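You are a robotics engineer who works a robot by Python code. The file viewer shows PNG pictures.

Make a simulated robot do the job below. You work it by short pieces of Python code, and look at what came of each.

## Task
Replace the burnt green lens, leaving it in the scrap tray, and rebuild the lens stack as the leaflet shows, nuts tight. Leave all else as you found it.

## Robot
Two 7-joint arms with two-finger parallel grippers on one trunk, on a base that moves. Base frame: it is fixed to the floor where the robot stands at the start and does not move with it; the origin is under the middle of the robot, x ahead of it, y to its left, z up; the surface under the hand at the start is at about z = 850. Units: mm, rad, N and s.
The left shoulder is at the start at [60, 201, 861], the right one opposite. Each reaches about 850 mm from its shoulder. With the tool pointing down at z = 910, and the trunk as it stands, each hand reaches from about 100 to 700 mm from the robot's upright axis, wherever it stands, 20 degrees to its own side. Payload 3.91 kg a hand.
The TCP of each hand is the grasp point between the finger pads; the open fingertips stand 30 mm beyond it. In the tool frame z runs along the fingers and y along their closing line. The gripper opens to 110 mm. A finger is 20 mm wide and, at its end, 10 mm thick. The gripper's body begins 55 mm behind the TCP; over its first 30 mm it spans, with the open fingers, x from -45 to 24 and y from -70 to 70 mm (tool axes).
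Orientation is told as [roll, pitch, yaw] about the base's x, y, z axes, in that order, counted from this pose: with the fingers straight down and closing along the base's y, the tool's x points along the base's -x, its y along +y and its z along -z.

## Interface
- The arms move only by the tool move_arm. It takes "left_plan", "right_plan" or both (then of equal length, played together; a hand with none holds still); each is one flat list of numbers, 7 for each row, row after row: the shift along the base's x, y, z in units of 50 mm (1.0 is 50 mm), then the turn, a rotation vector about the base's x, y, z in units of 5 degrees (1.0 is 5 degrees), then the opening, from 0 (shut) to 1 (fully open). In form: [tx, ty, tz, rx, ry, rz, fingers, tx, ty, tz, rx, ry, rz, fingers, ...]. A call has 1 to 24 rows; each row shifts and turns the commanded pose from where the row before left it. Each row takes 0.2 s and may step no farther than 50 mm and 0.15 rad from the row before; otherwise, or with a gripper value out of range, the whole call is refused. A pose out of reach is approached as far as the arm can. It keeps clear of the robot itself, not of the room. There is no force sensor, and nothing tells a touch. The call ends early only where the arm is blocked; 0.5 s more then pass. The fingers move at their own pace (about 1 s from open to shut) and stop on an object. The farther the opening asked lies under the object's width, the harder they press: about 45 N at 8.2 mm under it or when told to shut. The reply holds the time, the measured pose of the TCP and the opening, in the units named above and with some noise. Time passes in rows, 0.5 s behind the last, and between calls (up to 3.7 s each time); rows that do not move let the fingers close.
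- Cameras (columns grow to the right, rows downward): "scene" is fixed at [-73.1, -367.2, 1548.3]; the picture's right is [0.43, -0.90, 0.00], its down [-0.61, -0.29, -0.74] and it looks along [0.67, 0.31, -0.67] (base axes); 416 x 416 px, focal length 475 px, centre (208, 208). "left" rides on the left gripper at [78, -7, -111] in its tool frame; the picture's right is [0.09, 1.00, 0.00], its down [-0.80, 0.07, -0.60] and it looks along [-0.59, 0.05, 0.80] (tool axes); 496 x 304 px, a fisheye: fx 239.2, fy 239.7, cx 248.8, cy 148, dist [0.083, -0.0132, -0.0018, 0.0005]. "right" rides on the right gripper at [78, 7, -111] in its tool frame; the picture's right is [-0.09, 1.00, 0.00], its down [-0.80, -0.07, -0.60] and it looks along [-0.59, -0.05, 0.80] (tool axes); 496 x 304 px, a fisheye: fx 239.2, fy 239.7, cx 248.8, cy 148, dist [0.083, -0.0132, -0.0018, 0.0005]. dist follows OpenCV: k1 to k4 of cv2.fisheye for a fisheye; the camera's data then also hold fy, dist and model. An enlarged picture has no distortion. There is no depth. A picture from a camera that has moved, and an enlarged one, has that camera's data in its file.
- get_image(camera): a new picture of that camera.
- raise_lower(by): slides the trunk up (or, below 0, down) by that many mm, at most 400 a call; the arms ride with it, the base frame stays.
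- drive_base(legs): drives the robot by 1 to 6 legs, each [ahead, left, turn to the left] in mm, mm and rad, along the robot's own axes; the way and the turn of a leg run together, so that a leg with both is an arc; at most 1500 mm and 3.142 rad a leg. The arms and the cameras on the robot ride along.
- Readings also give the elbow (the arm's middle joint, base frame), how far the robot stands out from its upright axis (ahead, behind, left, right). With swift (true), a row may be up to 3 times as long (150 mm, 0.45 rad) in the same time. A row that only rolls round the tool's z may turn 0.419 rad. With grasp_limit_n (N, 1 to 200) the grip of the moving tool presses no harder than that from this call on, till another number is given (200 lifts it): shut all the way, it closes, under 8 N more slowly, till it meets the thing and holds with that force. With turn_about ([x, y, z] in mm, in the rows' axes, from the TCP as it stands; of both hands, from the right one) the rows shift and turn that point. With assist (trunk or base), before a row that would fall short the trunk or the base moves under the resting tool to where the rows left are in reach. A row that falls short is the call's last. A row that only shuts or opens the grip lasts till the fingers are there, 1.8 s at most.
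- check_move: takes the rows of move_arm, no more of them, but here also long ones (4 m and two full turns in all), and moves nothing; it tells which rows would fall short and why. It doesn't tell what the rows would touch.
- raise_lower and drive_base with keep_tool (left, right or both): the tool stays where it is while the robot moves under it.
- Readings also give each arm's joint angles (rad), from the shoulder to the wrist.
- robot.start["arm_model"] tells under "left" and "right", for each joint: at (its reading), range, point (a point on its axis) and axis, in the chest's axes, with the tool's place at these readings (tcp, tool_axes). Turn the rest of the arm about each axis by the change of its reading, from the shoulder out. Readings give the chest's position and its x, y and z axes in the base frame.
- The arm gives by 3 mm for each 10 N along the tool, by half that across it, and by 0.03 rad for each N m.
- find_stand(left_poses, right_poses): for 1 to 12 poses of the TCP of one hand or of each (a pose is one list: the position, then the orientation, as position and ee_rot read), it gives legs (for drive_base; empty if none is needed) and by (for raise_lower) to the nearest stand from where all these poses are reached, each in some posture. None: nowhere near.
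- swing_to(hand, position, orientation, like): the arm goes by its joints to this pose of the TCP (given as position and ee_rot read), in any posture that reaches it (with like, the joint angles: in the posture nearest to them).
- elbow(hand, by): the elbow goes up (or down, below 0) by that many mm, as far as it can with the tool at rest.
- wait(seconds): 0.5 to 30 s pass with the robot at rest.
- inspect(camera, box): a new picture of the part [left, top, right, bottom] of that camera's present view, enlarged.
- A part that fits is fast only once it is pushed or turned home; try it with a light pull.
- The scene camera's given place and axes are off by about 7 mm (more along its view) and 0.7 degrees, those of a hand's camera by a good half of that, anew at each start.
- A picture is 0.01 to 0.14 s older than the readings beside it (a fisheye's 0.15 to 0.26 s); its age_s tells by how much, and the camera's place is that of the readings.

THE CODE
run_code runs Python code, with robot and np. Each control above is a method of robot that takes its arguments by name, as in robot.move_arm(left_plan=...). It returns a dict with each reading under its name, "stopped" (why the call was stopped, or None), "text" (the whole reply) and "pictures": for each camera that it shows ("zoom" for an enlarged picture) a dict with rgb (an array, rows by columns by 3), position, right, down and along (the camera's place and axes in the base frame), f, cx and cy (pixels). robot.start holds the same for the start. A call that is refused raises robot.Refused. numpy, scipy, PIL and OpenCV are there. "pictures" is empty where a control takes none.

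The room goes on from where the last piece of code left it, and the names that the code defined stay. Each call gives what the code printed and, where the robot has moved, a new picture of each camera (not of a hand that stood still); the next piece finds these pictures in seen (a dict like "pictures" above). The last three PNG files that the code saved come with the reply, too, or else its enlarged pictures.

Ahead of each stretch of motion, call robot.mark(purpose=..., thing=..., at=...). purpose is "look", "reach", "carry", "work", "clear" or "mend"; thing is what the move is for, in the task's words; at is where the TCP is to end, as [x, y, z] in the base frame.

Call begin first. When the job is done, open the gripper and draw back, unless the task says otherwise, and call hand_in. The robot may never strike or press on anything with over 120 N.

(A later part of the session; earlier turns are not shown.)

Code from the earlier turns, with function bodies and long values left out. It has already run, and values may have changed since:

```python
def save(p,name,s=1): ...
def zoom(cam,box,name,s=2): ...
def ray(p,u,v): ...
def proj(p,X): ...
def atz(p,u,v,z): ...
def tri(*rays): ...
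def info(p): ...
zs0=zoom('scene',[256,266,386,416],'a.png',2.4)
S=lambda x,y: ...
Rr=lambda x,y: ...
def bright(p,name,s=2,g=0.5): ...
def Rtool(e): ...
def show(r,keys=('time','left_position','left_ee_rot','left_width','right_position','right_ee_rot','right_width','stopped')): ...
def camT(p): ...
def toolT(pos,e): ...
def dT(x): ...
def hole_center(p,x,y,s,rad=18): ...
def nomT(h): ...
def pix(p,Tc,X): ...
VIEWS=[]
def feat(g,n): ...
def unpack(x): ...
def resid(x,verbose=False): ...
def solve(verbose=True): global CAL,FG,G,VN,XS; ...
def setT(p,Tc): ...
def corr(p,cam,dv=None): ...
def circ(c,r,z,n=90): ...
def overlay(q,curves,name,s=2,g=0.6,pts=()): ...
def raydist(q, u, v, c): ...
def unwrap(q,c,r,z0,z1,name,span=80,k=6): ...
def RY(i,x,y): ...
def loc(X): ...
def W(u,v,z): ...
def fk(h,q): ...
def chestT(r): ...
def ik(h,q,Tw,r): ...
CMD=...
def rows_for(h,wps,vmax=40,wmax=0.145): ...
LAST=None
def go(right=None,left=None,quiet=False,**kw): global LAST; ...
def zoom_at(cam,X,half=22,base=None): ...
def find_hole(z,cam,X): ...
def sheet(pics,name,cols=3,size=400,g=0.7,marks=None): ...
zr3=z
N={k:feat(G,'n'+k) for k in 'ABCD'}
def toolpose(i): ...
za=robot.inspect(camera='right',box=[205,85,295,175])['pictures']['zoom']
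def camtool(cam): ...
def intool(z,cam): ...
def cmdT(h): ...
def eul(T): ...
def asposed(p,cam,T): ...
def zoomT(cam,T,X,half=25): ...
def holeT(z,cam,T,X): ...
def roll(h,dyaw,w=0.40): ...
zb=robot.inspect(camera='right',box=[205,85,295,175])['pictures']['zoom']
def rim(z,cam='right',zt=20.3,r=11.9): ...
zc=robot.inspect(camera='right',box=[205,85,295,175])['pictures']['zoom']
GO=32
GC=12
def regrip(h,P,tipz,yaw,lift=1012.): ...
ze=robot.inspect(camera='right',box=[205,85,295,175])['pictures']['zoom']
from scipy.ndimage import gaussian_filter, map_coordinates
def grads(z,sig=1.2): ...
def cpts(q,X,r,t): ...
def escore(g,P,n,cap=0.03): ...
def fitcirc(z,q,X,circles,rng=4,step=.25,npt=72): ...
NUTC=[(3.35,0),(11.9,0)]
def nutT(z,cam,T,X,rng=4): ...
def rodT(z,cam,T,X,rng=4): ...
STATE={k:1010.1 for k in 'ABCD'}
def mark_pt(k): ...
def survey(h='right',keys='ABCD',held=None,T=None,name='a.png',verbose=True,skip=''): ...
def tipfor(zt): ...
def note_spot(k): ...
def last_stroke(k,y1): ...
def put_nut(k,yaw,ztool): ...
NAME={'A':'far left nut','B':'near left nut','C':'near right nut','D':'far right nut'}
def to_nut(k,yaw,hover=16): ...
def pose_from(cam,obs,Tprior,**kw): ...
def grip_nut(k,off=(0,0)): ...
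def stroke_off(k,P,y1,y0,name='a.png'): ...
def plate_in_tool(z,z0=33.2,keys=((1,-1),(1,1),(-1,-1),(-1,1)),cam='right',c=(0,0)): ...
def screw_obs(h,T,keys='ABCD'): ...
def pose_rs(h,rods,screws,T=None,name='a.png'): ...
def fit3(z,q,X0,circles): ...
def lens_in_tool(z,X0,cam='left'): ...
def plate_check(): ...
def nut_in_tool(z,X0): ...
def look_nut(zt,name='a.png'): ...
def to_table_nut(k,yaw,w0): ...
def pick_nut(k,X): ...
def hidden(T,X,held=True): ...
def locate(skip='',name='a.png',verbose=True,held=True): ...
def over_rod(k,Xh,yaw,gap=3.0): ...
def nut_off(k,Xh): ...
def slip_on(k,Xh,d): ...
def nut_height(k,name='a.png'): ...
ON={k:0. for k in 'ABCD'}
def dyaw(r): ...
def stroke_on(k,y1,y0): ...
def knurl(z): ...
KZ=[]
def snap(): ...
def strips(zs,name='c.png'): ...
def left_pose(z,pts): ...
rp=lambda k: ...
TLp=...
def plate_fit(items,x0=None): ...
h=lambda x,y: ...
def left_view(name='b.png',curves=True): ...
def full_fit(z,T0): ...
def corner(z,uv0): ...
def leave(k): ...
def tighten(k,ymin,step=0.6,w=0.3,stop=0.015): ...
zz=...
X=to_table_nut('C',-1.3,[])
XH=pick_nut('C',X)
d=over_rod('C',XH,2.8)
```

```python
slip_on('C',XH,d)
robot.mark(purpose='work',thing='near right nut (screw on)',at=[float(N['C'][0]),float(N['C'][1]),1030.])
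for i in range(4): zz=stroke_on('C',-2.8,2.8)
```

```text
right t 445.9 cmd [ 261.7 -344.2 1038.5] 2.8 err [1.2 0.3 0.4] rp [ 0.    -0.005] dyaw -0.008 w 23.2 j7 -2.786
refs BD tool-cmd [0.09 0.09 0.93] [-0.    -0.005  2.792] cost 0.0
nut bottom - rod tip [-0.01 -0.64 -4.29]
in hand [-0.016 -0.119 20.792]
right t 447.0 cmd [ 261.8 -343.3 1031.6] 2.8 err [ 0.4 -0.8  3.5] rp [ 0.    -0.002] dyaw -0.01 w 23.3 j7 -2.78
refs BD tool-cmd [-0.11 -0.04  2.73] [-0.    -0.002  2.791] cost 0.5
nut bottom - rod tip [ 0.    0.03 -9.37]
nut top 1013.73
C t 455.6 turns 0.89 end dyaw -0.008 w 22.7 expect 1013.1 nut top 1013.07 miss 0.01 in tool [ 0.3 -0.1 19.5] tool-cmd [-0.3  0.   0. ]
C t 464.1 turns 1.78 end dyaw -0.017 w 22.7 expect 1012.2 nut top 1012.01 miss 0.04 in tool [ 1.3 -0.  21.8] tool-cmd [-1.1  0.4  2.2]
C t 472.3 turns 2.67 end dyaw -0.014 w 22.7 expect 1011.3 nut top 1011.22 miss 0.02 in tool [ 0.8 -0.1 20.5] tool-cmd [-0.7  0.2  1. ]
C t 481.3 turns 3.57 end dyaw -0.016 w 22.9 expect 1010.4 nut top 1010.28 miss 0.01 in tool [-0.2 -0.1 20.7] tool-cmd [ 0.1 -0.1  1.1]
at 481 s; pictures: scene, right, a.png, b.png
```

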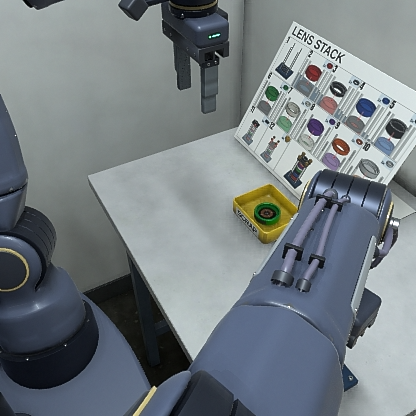

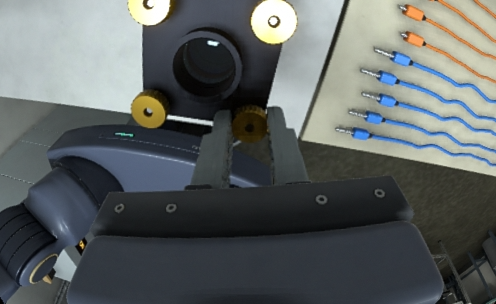

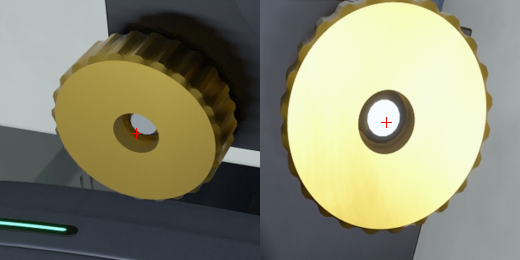

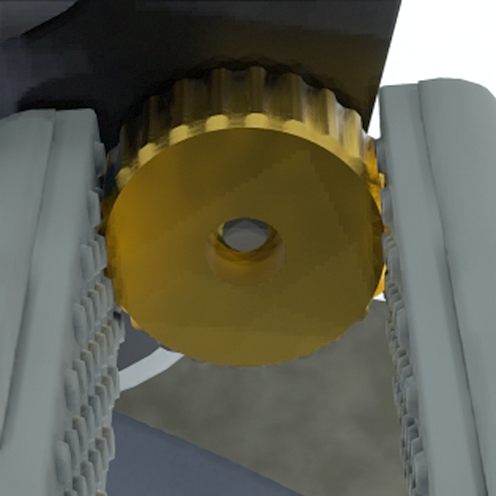

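```python
robot.mark(purpose='work',thing='near right nut (tighten)',at=[float(N['C'][0]),float(N['C'][1]),1030.])
print('baseline',dyaw(LAST))
o=tighten('C',0.4,step=0.6,stop=0.008)
```

```text
baseline -0.009999999999999787
2.2 turns 3.66 dyaw -0.015 22.9 [ 2.3  0.2 -0.1]
1.6 turns 3.76 dyaw -0.01 23.0 [ 2.4  0.8 -0.2]
1.0 turns 3.85 dyaw -0.009 23.0 [ 2.8  0.7 -0.3]
0.4 turns 3.95 dyaw -0.006 23.0 [ 2.9  0.4 -0.4]
x 0.09 x 0.08 x 0.09 x 0.1 x 0.05
at 485 s; pictures: scene, right, c.png, b.png
```

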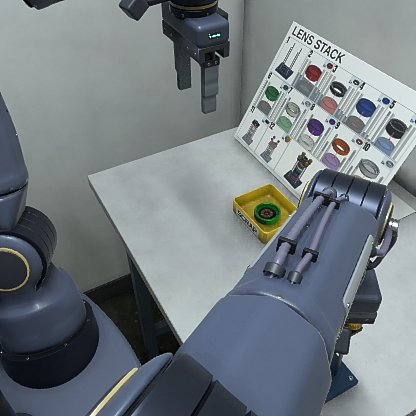

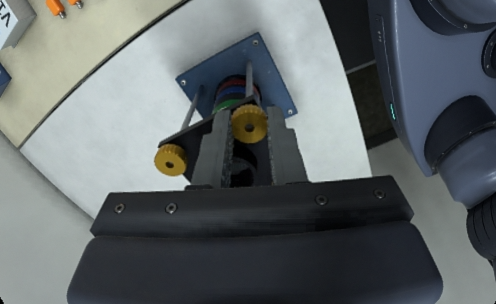

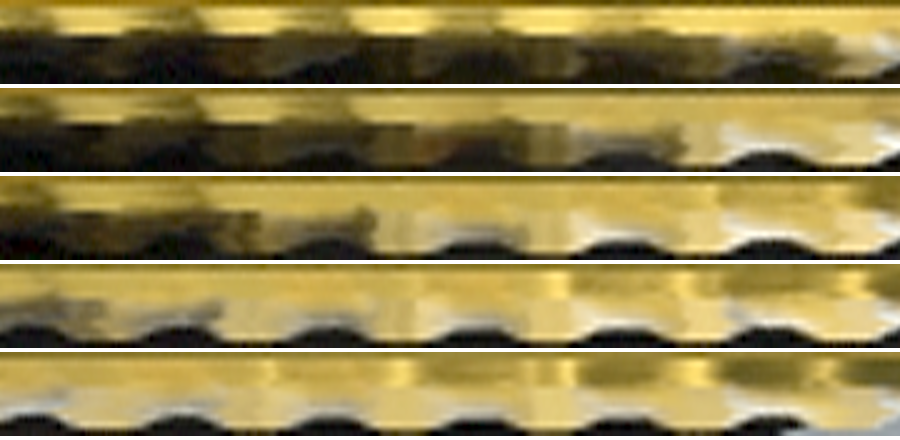

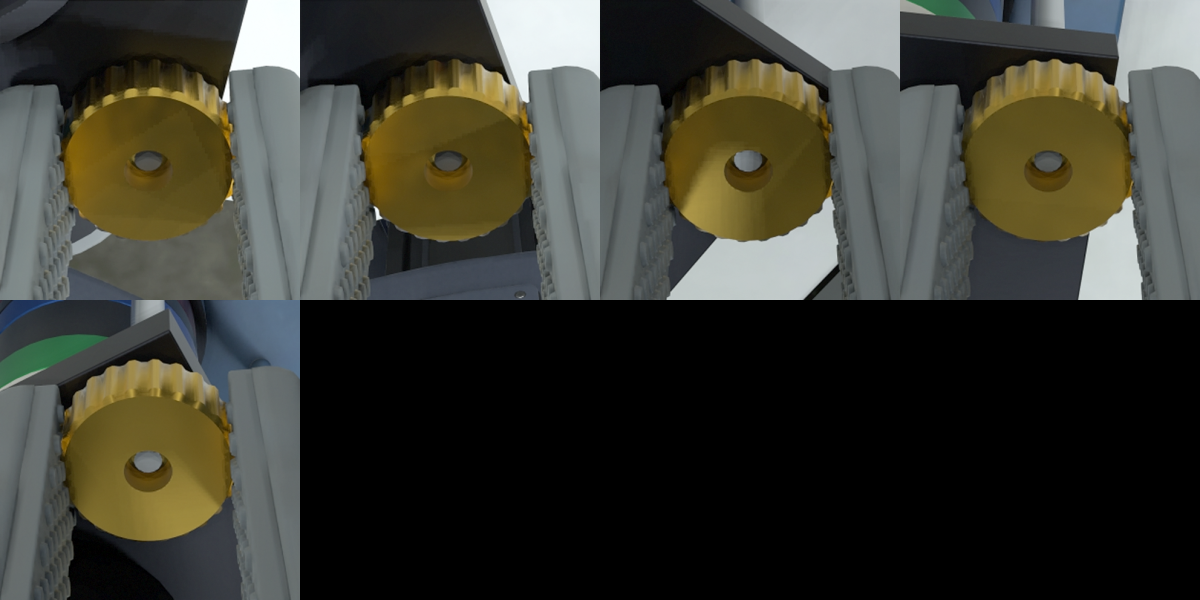

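```python
STATE['C']=1009.9
def visit(k,yaw):
    robot.mark(purpose='reach',thing=NAME[k],at=[float(N[k][0]),float(N[k][1]),1029.5])
    p0=CMD['right']['p']; y0=CMD['right']['yaw']; s=np.sign(yaw-y0); D=abs(yaw-y0); a=lambda x:y0+s*min(x,D); P=np.array([*N[k][:2],0.])
    w=[dict(g=GO),dict(p=[p0[0],p0[1],1044],n=2),dict(p=[*(0.1*P[:2]+0.9*p0[:2]),1050],yaw=a(.14)),dict(p=P+[0,0,1050],yaw=a(.7),n=4)]
    if D>0.9: w+=[dict(yaw=yaw-s*.14,w=.41)]
    w+=[dict(p=P+[0,0,1045],yaw=yaw),dict(p=P+[0,0,1032],n=2),dict(p=P+[0,0,1029.3]),dict(g=GC)]
    r=go(right=w,quiet=True); print(k,'t',r['time'],'w',r['right_width'],'baseline dyaw',round(dyaw(r),3),end=' '); zz,z=nut_height(k)
    robot.mark(purpose='work',thing=NAME[k]+' (tighten)',at=[float(N[k][0]),float(N[k][1]),1029.5])
    return zz
visit('D',2.51)
o=tighten('D',-2.2,step=1.18,w=0.4,stop=0.012)
```

```text
D t 489.1 w 23.6 baseline dyaw -0.015 nut top 1010.63 miss 0.1 in tool [ 1.4  1.1 19.8] tool-cmd [-0.4  1.7  1.2]
1.33 turns 3.28 dyaw -0.012 23.6 [2.2 1.9 1.2]
0.15 turns 3.47 dyaw -0.02 23.6 [ 3.7 -0.3  0.8]
-1.03 turns 3.66 dyaw -0.02 23.6 [ 3.5 -2.7  0.9]
-2.2 turns 3.84 dyaw -0.021 23.6 [ 0.7 -2.9 -0.8]
x 1.12 x 1.09 x 1.03 x 0.93 x 0.92
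at 493 s; pictures: scene, right, a.png, c.png, b.png
```

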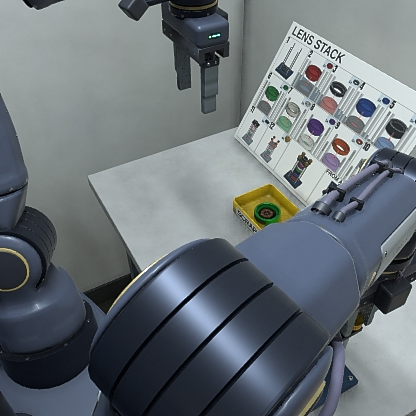

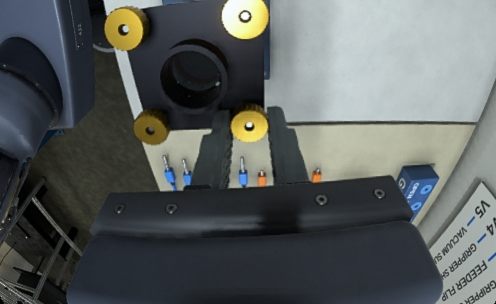

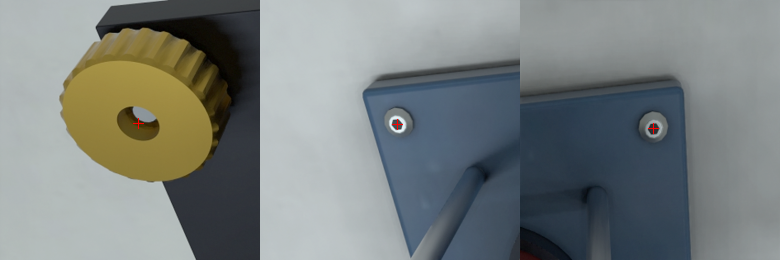

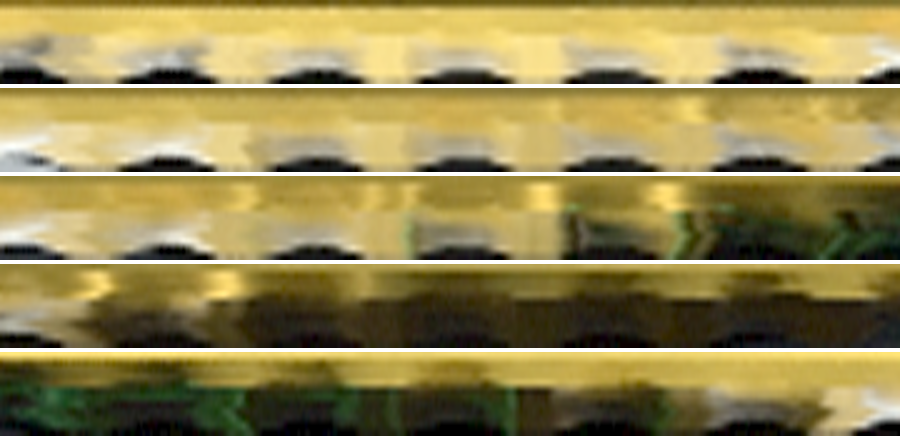

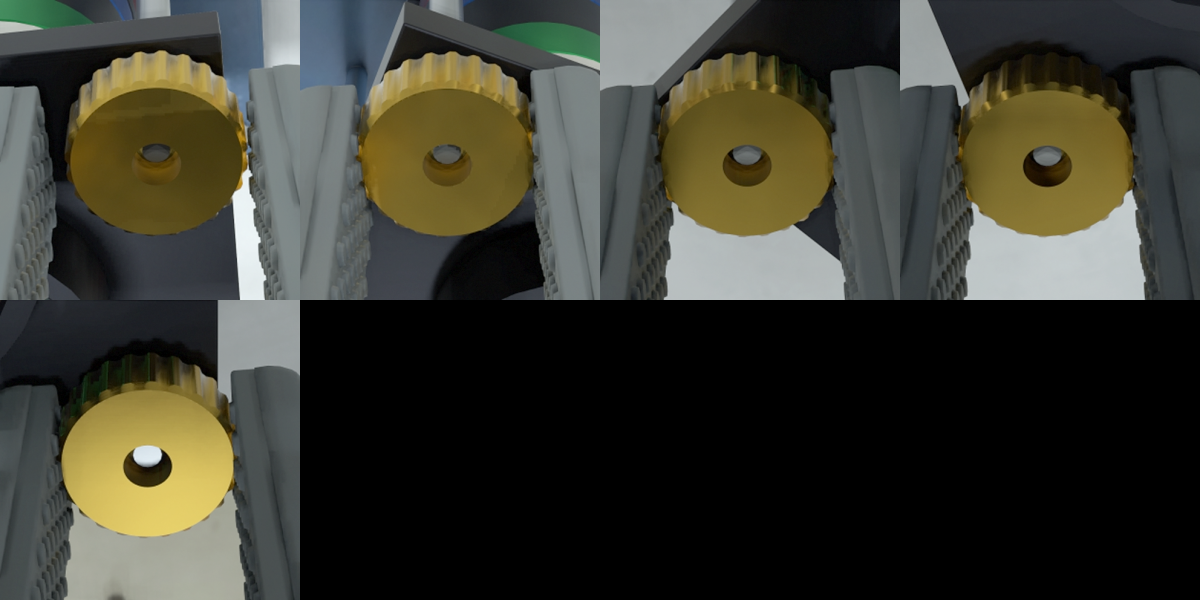

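```python
STATE['D']=1009.95
visit('B',2.51)
o=tighten('B',-1.0,step=0.6,w=0.3,stop=dyaw(LAST)+0.016)
```

```text
B t 499.1 w 22.8 baseline dyaw -0.016 nut top 1010.38 miss 0.0 in tool [ 0.6 -0.1 20.2] tool-cmd [-0.5  0.3  1.3]
1.91 turns 3.6 dyaw -0.013 22.8 [0.9 1.8 1.4]
1.31 turns 3.7 dyaw -0.012 22.8 [2.6 1.2 1. ]
0.71 turns 3.8 dyaw -0.011 22.8 [3.  0.4 0.7]
0.11 turns 3.89 dyaw -0.018 22.8 [ 3.  -1.3  0.9]
-0.49 turns 3.99 dyaw -0.014 22.8 [ 3.6 -1.6  0.8]
-1.0 turns 4.07 dyaw -0.01 23.5 [ 1.7 -0.7 -0.2]
x 0.57 x 0.54 x 0.56 x 0.51 x 0.47 x 0.41 x -1.25
at 504 s; pictures: scene, right, a.png, c.png, b.png
```

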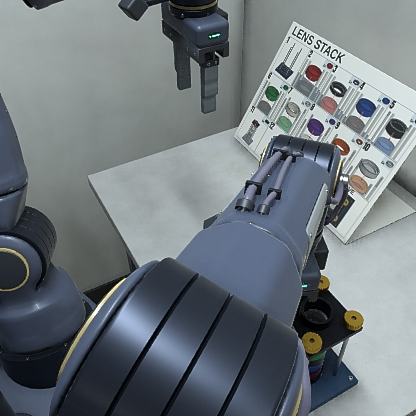

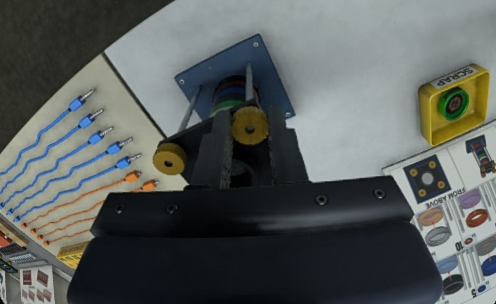

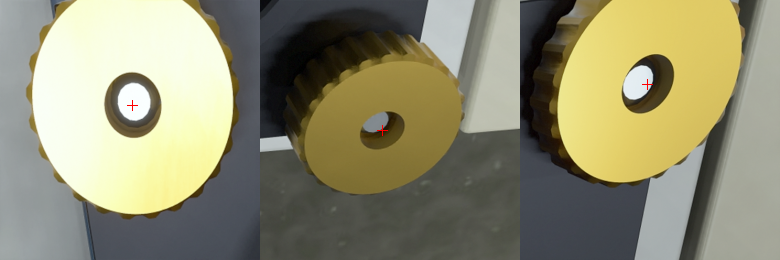

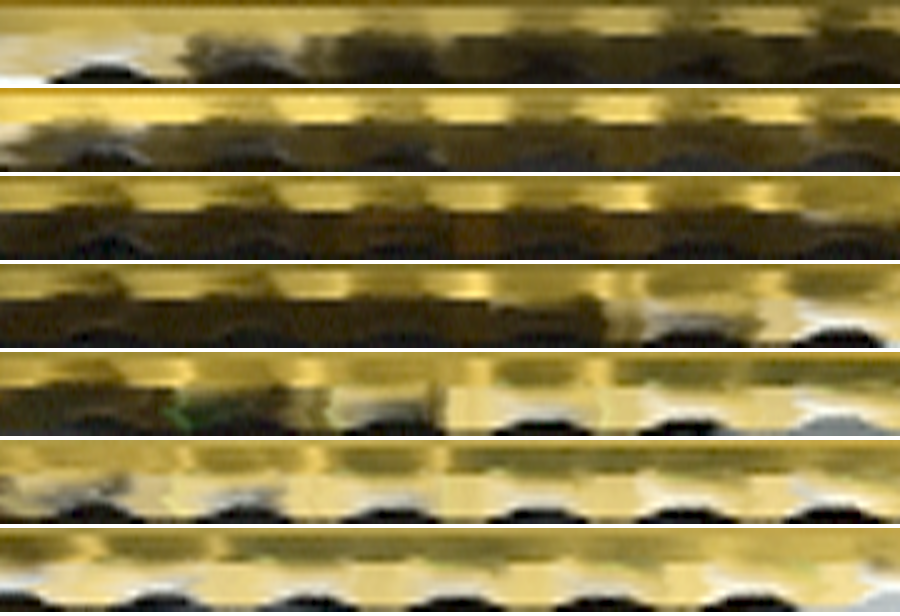

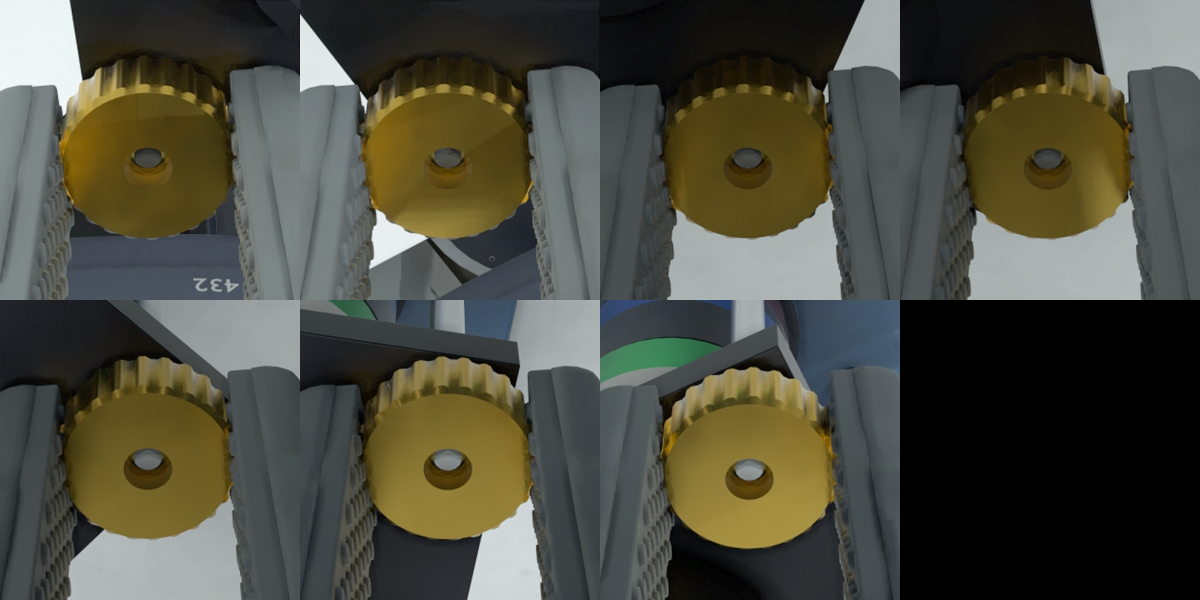

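```python
def world_knurl(k,name=None):
    """unwrapped rim of nut k in world angles, from the resting left camera"""
    z=zoomT('left',TLp,mark_pt(k),half=12); return z
def nudge(k,ang=0.39,n=4):
    r=go(right=[dict(yaw=CMD['right']['yaw']-ang,n=n),dict(n=2)],quiet=True); snap(); print('yaw',round(CMD['right']['yaw'],2),'dyaw',round(dyaw(r),3),r['right_width'],'j7',r['right_joint angles'][6]); return r
KZ[:]=KZ[-2:]
nudge('B')
strips(KZ); sheet(KZ,'b.png',3,400)
```

```text
yaw -1.39 dyaw -0.014 23.0 j7 1.468
x 0.41 x -1.25 x -2.26
at 506 s; pictures: scene, right, c.png, b.png
```

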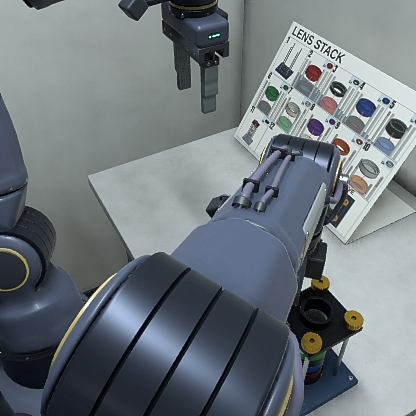

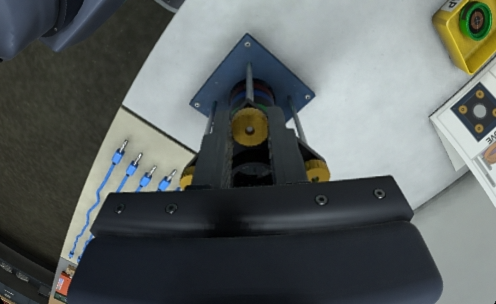

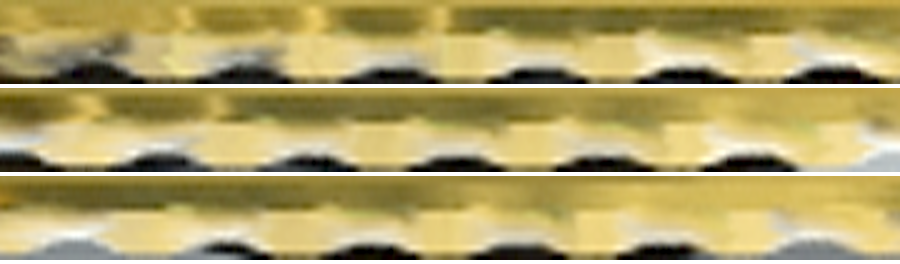

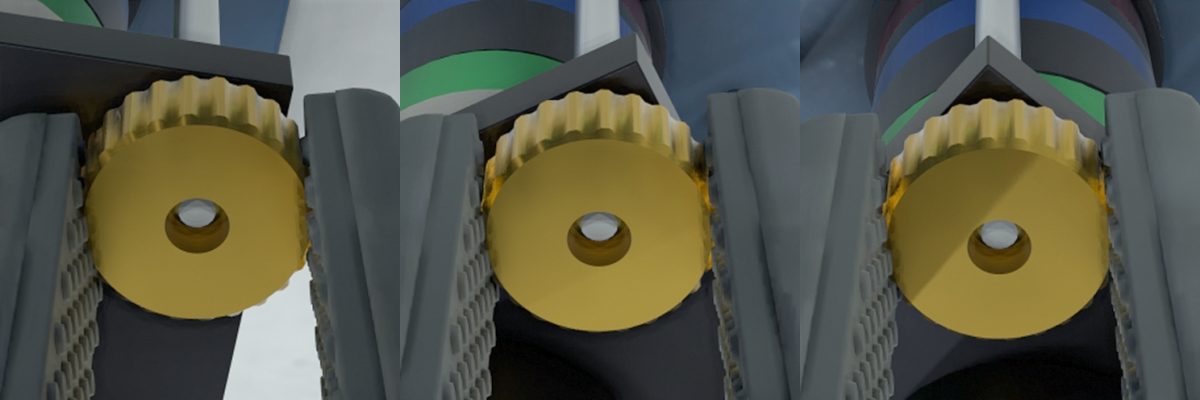

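```python
STATE['B']=1009.9; ON['B']=4.03*2*np.pi
visit('A',2.85)
r=go(right=[dict(yaw=0.85,w=0.4)],quiet=True); ON['A']+=2.0
o=tighten('A',-0.6,step=0.485,w=0.17,stop=0.02)
```

```text
A t 511.4 w 23.8 baseline dyaw -0.016 nut top 1010.08 miss 0.13 in tool [ 0.2  0.  21.3] tool-cmd [-0.1  0.   2.1]
0.37 turns 3.91 dyaw -0.017 23.8 [2.2 1.1 2.7]
-0.12 turns 3.99 dyaw -0.006 23.8 [ 3.8 -0.9  1. ]
-0.6 turns 4.07 dyaw -0.008 23.1 [-0.2  0.9  1.9]
x 0.86 x 0.82 x 0.75 x -2.18
at 516 s; pictures: scene, right, a.png, c.png, b.png
```

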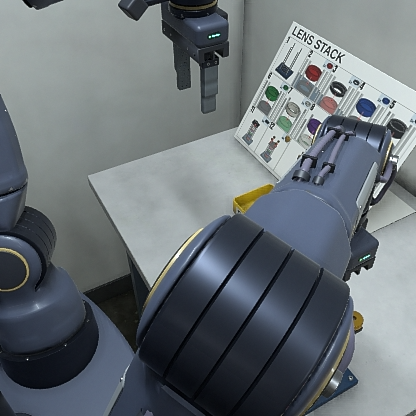

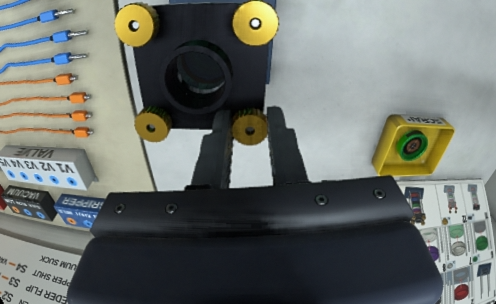

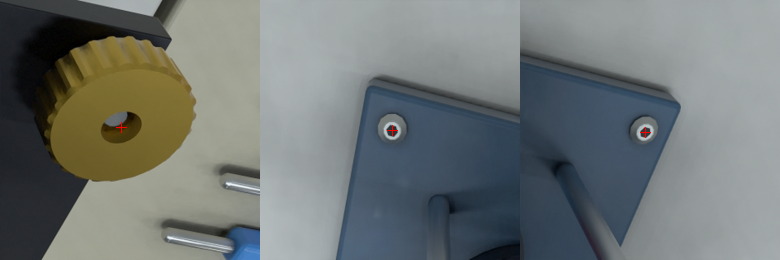

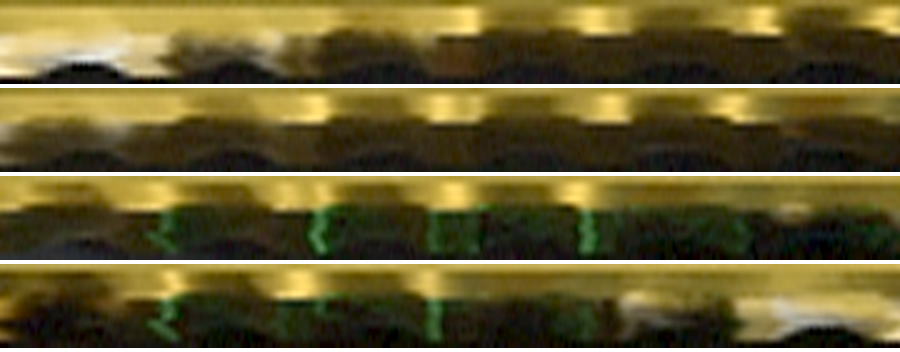

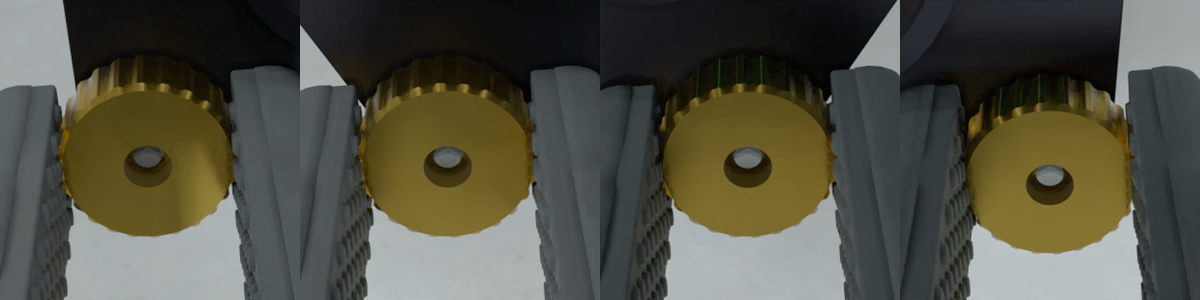

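```python
STATE['A']=1009.9; ON['A']=4.02*2*np.pi
visit('D',-0.6)
def tighten2(k,ymin,step=0.3,w=0.15):
    KZ.clear(); z=snap(); x0=None
    while CMD['right']['yaw']>ymin+1e-6:
        dlt=min(step,CMD['right']['yaw']-ymin)
        r=go(right=[dict(yaw=CMD['right']['yaw']-dlt,w=w)],quiet=True); ON[k]+=dlt; z=snap(); c,a=knurl(z)
        if x0 is None: x0=knurl(KZ[0])[0][0]
        print(round(CMD['right']['yaw'],2),'turns',round(ON[k]/2/np.pi,2),'dyaw',round(dyaw(r),3),r['right_width'],'x',c[0].round(2))
        if abs(c[0]-x0)>0.9: break
    strips(KZ); sheet(KZ,'b.png',4,300)
tighten2('D',-2.2,step=0.4,w=0.2)
```

```text
D t 519.7 w 23.1 baseline dyaw -0.017 nut top 1010.09 miss 0.01 in tool [-4.6  0.2 20.9] tool-cmd [-3.9  2.5  1.7]
-1.0 turns 3.91 dyaw -0.012 23.1 x -4.24
-1.4 turns 3.97 dyaw -0.006 23.1 x -4.2
-1.8 turns 4.03 dyaw -0.006 23.1 x -4.19
-2.2 turns 4.1 dyaw -0.004 23.1 x -4.17
x -4.26 x -4.24 x -4.2 x -4.19 x -4.17
at 523 s; pictures: scene, right, a.png, c.png, b.png
```

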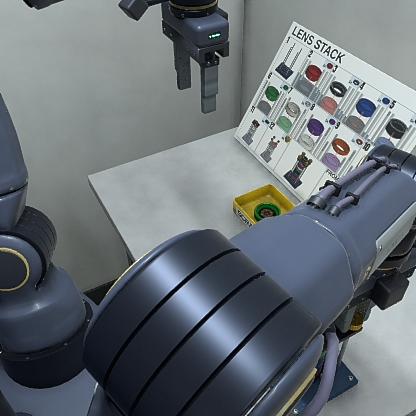

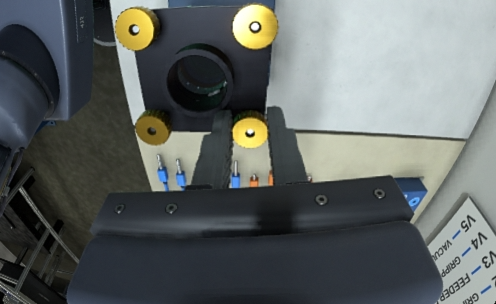

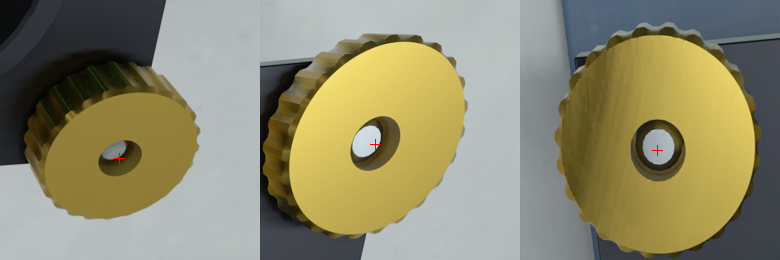

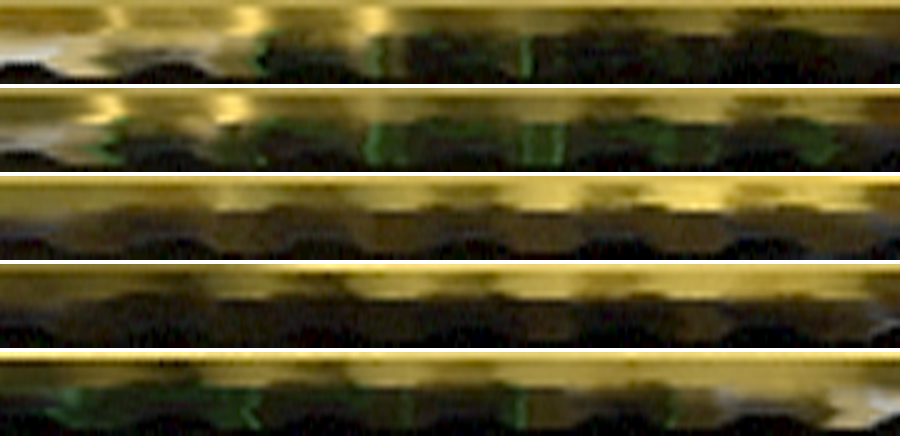

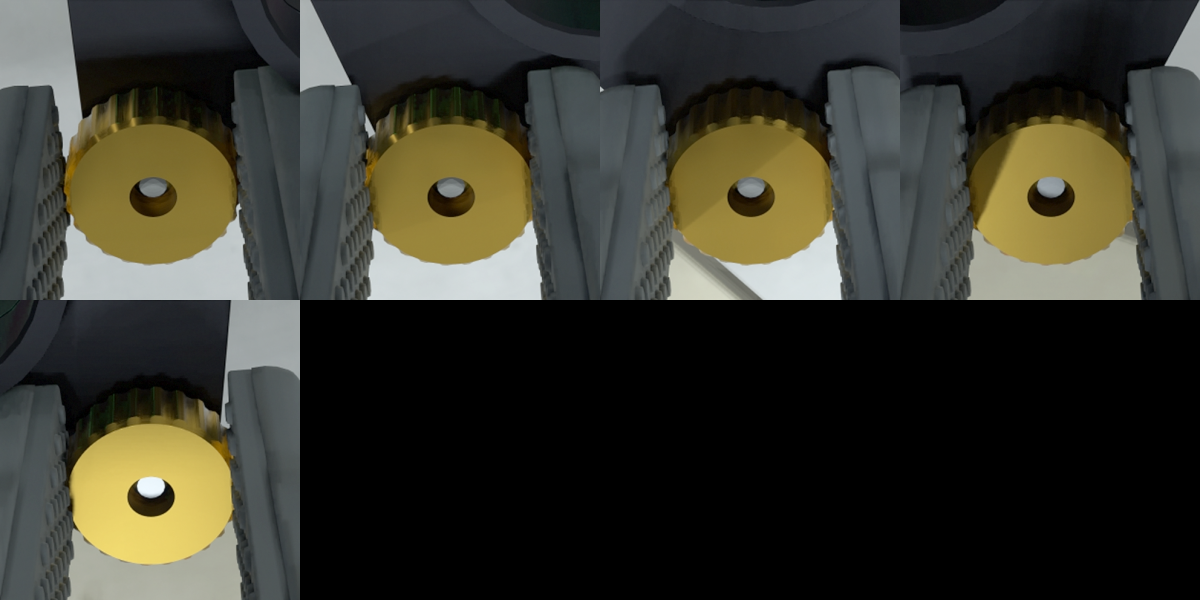

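```python
def tipdepth(z,q,X,up):
    """q: posed picture; X: rough nut top centre; up: +1 in the base frame, -1 in the tool frame"""
    uv,s=fitcirc(z,q,X,NUTC,rng=6); c=atz(q,*uv,X[2])
    a=np.asarray(z['rgb']).astype(float); wht=a[...,2]-0.35*(a[...,0]+a[...,1])/2     # grey tip against brass
    t=np.linspace(0,2*np.pi,180,endpoint=False); ds=np.arange(1.0,5.5,.02); sc=[]
    for dd in ds:
        C=c-np.array([0,0,up*dd]); v=[]
        Pi=np.stack([C[0]+1.72*np.cos(t),C[1]+1.72*np.sin(t),np.full_like(t,C[2])],1); Po=np.stack([C[0]+1.98*np.cos(t),C[1]+1.98*np.sin(t),np.full_like(t,C[2])],1)
        o=q['position']; H=o+(Po-o)*((c[2]-o[2])/(Po[:,2]-o[2]))[:,None]
        away=(c-o)[:2]/np.linalg.norm((c-o)[:2]); m=((np.cos(t)*away[0]+np.sin(t)*away[1])>0.6)
        f=lambda P:map_coordinates(wht,[proj(q,P)[:,1]-.5,proj(q,P)[:,0]-.5],order=1)
        sc.append((f(Pi[m])-f(Po[m])).mean())
    return round(float(ds[int(np.argmax(sc))]),2),round(max(sc),1)
print('C as found',tipdepth(za,intool(za,'right'),np.array([2,0,20.3]),-1),'after 0.4 rad',tipdepth(zb,intool(zb,'right'),np.array([2,0,20.3]),-1),'1.3 rad',tipdepth(zc,intool(zc,'right'),np.array([2,0,20.3]),-1),'5.6 rad',tipdepth(ze,intool(ze,'right'),np.array([0,0,22.]),-1))
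for i,nm in ((2,'zr1'),(3,'zr2'),(5,'zr3')):
    cam,p,o=VIEWS[i]; q=corr(p,cam,VN[i]); print(nm,{k[1]:tipdepth(p,q,N[k[1]],1) for k in o if k[0]=='n'})
print('D now',[tipdepth(z,intool(z,'right'),np.array([-4,0,20.9]),-1) for z in KZ])
```

```text
C as found (2.72, np.float64(21.4)) after 0.4 rad (2.74, np.float64(34.6)) 1.3 rad (2.82, np.float64(44.3)) 5.6 rad (3.6, np.float64(20.6))
zr1 {'C': (2.7, np.float64(18.5)), 'B': (2.82, np.float64(20.5)), 'D': (2.78, np.float64(9.4)), 'A': (2.8, np.float64(10.9))}
zr2 {'C': (2.4, np.float64(23.2)), 'B': (2.28, np.float64(32.5)), 'D': (2.64, np.float64(17.5)), 'A': (2.6, np.float64(18.6))}
zr3 {'B': (2.12, np.float64(79.8)), 'C': (2.54, np.float64(10.4)), 'D': (2.32, np.float64(55.6))}
D now [(2.84, np.float64(54.2)), (2.78, np.float64(61.0)), (2.7, np.float64(60.2)), (2.66, np.float64(50.7)), (2.56, np.float64(101.5))]
at 523 s; pictures: none, as the robot has not moved
```

```python
STATE['D']=1009.9; STATE['A']=STATE['B']=1010.0; STATE['C']=1010.1
def visit(k,yaw):
    robot.mark(purpose='reach',thing=NAME[k],at=[float(N[k][0]),float(N[k][1]),1029.5])
    p0=CMD['right']['p']; y0=CMD['right']['yaw']; s=np.sign(yaw-y0); D=abs(yaw-y0); a=lambda x:y0+s*min(x,D); P=np.array([*N[k][:2],0.])
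    w=[dict(g=GO),dict(p=[p0[0],p0[1],1044],n=2),dict(p=[*(0.1*P[:2]+0.9*p0[:2]),1050],yaw=a(.14)),dict(p=P+[0,0,1050],yaw=a(.7),n=4)]
    if D>0.9: w+=[dict(yaw=yaw-s*.14,w=.41)]
    w+=[dict(p=P+[0,0,1045],yaw=yaw),dict(n=2)]
    go(right=w,quiet=True); T=locate(held=False); e=T[:3,3]-CMD['right']['p']; P[:2]-=0.7*e[:2]
    r=go(right=[dict(p=P+[0,0,1032],n=2),dict(p=P+[0,0,1029.0]),dict(g=GC)],quiet=True); print(k,'t',r['time'],'w',r['right_width'],'baseline dyaw',round(dyaw(r),3),end=' '); zz,z=nut_height(k)
    robot.mark(purpose='work',thing=NAME[k]+' (tighten)',at=[float(N[k][0]),float(N[k][1]),1029.5])
def depths(): print('tip depth',[tipdepth(z,intool(z,'right'),np.array([0,0,20.5]),-1)[0] for z in KZ])
visit('C',-2.2)
tighten2('C',-2.95,step=0.375,w=0.19); depths()
```

```text
refs ABCD tool-cmd [-0.3   1.36  2.3 ] [-0.002  0.    -2.213] cost 0.5
C t 527.2 w 23.5 baseline dyaw -0.014 nut top 1010.05 miss 0.01 in tool [ 0.2 -0.1 20.1] tool-cmd [-0.2  0.7  1.1]
-2.58 turns 4.01 dyaw 0.0 23.6 x -0.1
-2.95 turns 4.07 dyaw -0.015 22.5 x 0.03
x 0.02 x -0.1 x 0.03 tip depth [2.68, 2.66, 2.68]
at 529 s; pictures: scene, right, a.png, c.png, b.png
```

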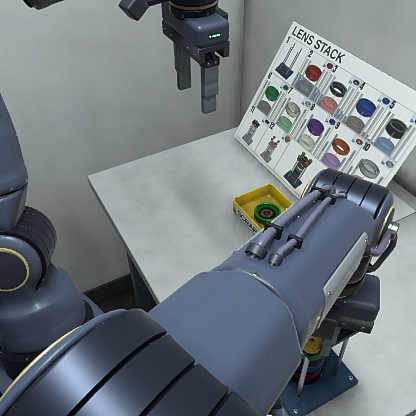

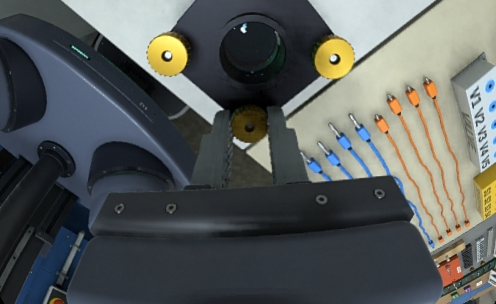

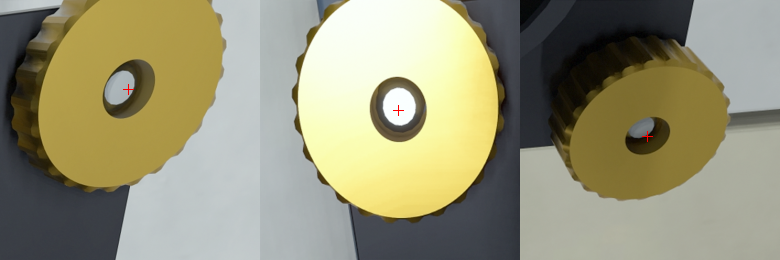

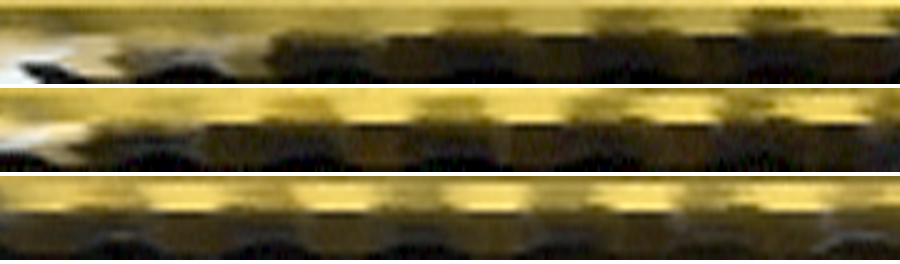

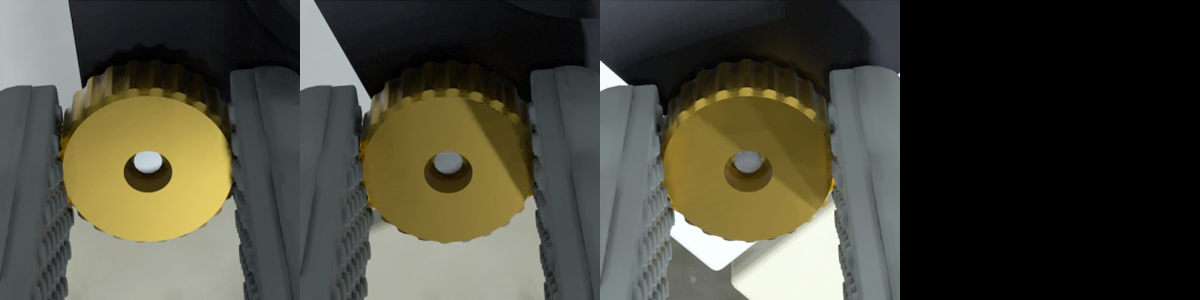

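```python
robot.mark(purpose='clear',thing='near right nut',at=[float(N['C'][0]),float(N['C'][1]),1062.])
r=go(right=[dict(g=34),dict(dz=16,v=8),dict(p=[*N['C'][:2],1061.8],yaw=-2.85,n=2),dict(n=3)])
z=robot.inspect(camera='right',box=[155,0,345,190])['pictures']['zoom']; T=locate(held=False,name=None); q=asposed(z,'right',T)
print('same view as at the start:',{k:tipdepth(z,q,mark_pt(k),1) for k in 'BCD'})
sheet([zr3,z],'b.png',2,700)
zs=robot.inspect(camera='scene',box=[256,266,386,416])['pictures']['zoom']; sheet([zs0,zs],'c.png',2,700)
zl=robot.inspect(camera='left',box=[30,15,130,90])['pictures']['zoom']; bright(zl,'a.png',2,.7)
```

```text
right t 531.1 cmd [ 261.8 -343.3 1061.8] -2.85 err [0.  1.6 1.6] rp [-0.002 -0.003] dyaw -0.012 w 34.2 j7 2.737
refs BCD tool-cmd [-0.85  1.72  1.95] [-0.002 -0.003 -2.86 ] cost 0.7
same view as at the start: {'B': (1.92, np.float64(80.7)), 'C': (2.48, np.float64(14.5)), 'D': (2.18, np.float64(63.3))}
at 531 s; pictures: scene, right, b.png, c.png, a.png
```

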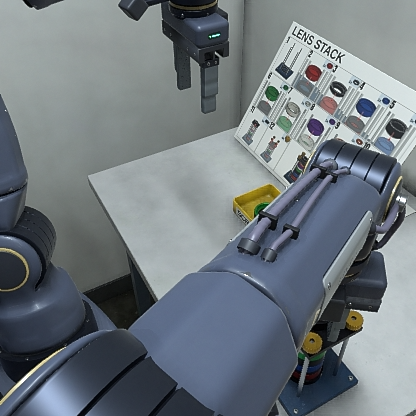

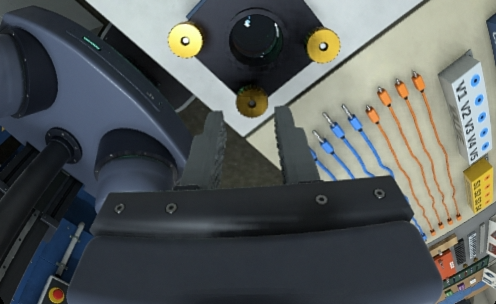

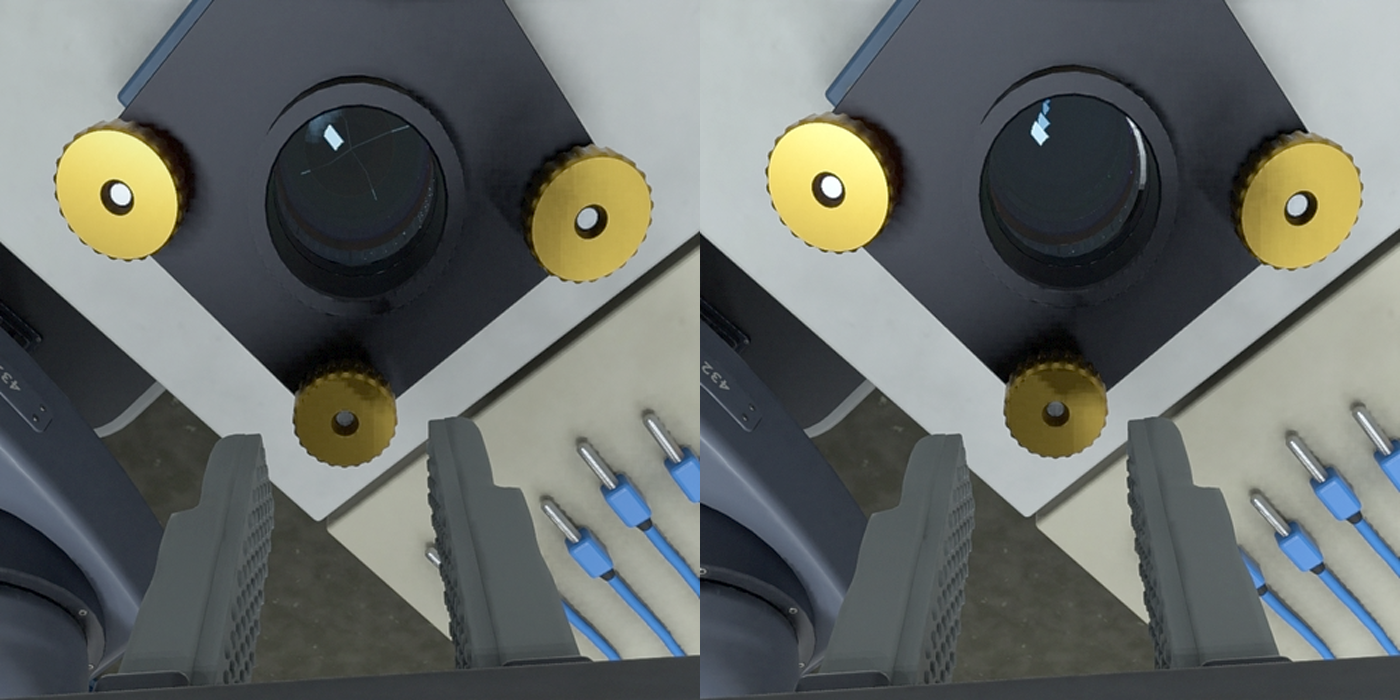

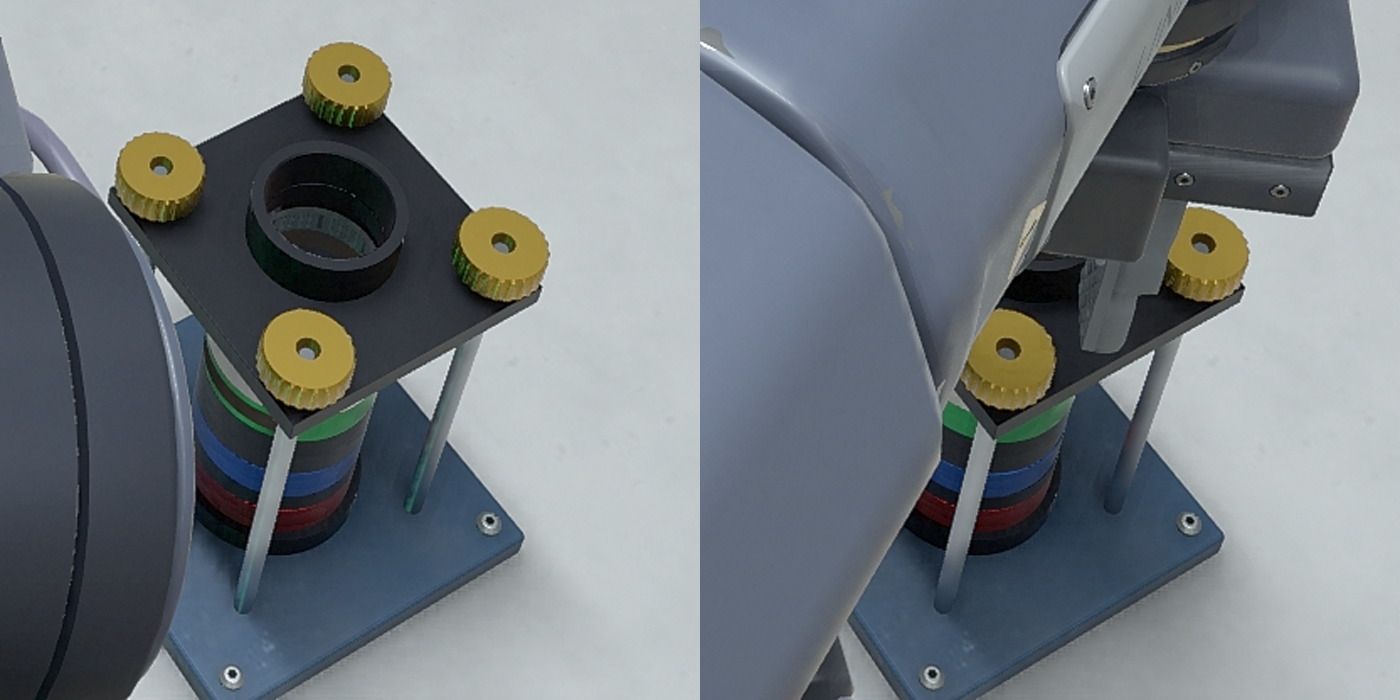

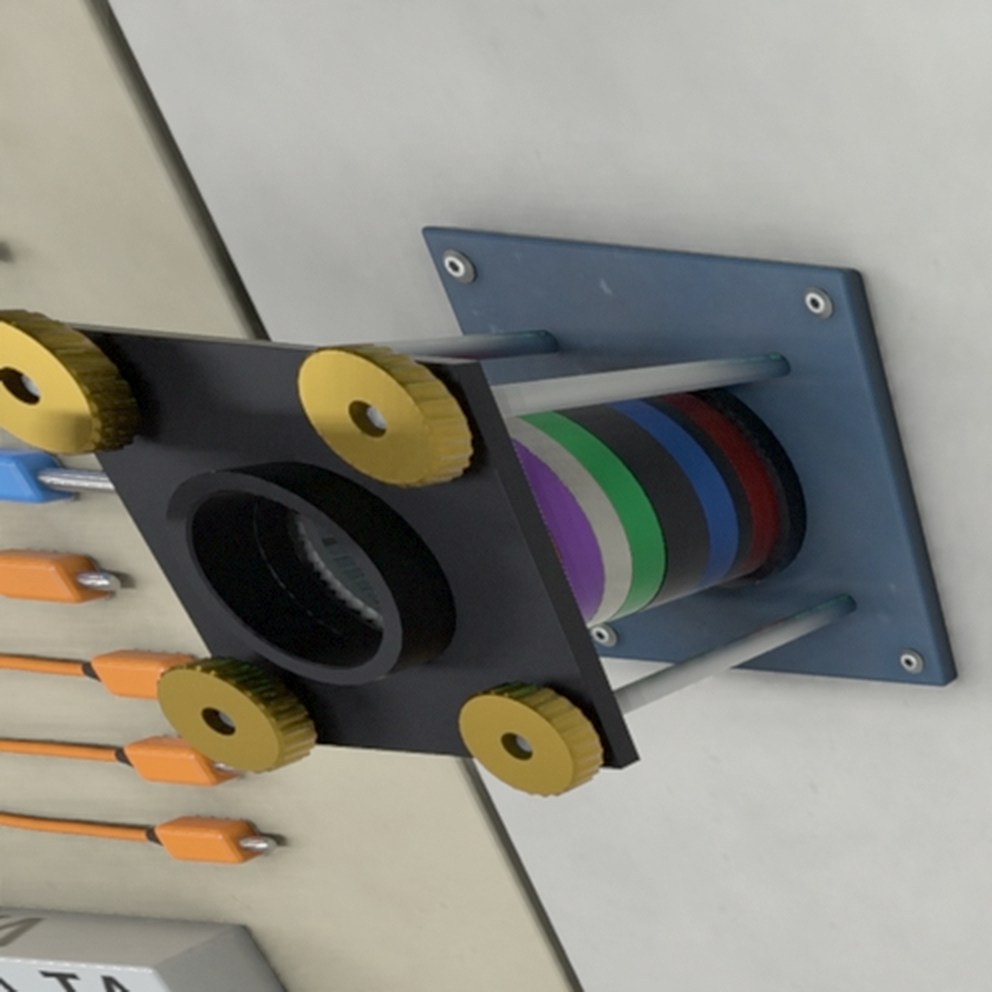

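```python
k='A'; P=np.array([*N[k][:2],0.])
robot.mark(purpose='reach',thing=NAME[k],at=[float(P[0]),float(P[1]),1029.])
go(right=[dict(p=P+[0,0,1050],yaw=-2.3,n=4,g=GO),dict(p=P+[0,0,1045],yaw=-2.2),dict(n=2)],quiet=True)
T=locate(held=False); e=T[:3,3]-CMD['right']['p']; P[:2]-=0.7*e[:2]
r=go(right=[dict(p=P+[0,0,1032],n=2),dict(p=P+[0,0,1029.0]),dict(g=GC)]); zz,z=nut_height(k)
robot.mark(purpose='work',thing=NAME[k]+' (tighten)',at=[float(P[0]),float(P[1]),1029.])
tighten2('A',-2.95,step=0.375,w=0.19); depths()
```

```text
refs ABab tool-cmd [-0.73  1.38 -0.27] [-0.002  0.004 -2.22 ] cost 4.0
right t 534.2 cmd [ 357.3 -329.5 1029. ] -2.2 err [2.4 0.2 1. ] rp [-0.003  0.004] dyaw -0.015 w 23.7 j7 2.122
nut top 1010.04 miss 0.07 in tool [-0.9 -0.2 19.4] tool-cmd [0.2 1.5 0.5]
-2.58 turns 4.08 dyaw -0.013 23.7 x -1.48
-2.95 turns 4.14 dyaw 0.0 22.7 x -0.84
x -1.44 x -1.48 x -0.84 tip depth [2.68, 2.7, 2.64]
at 536 s; pictures: scene, right, a.png, c.png, b.png
```

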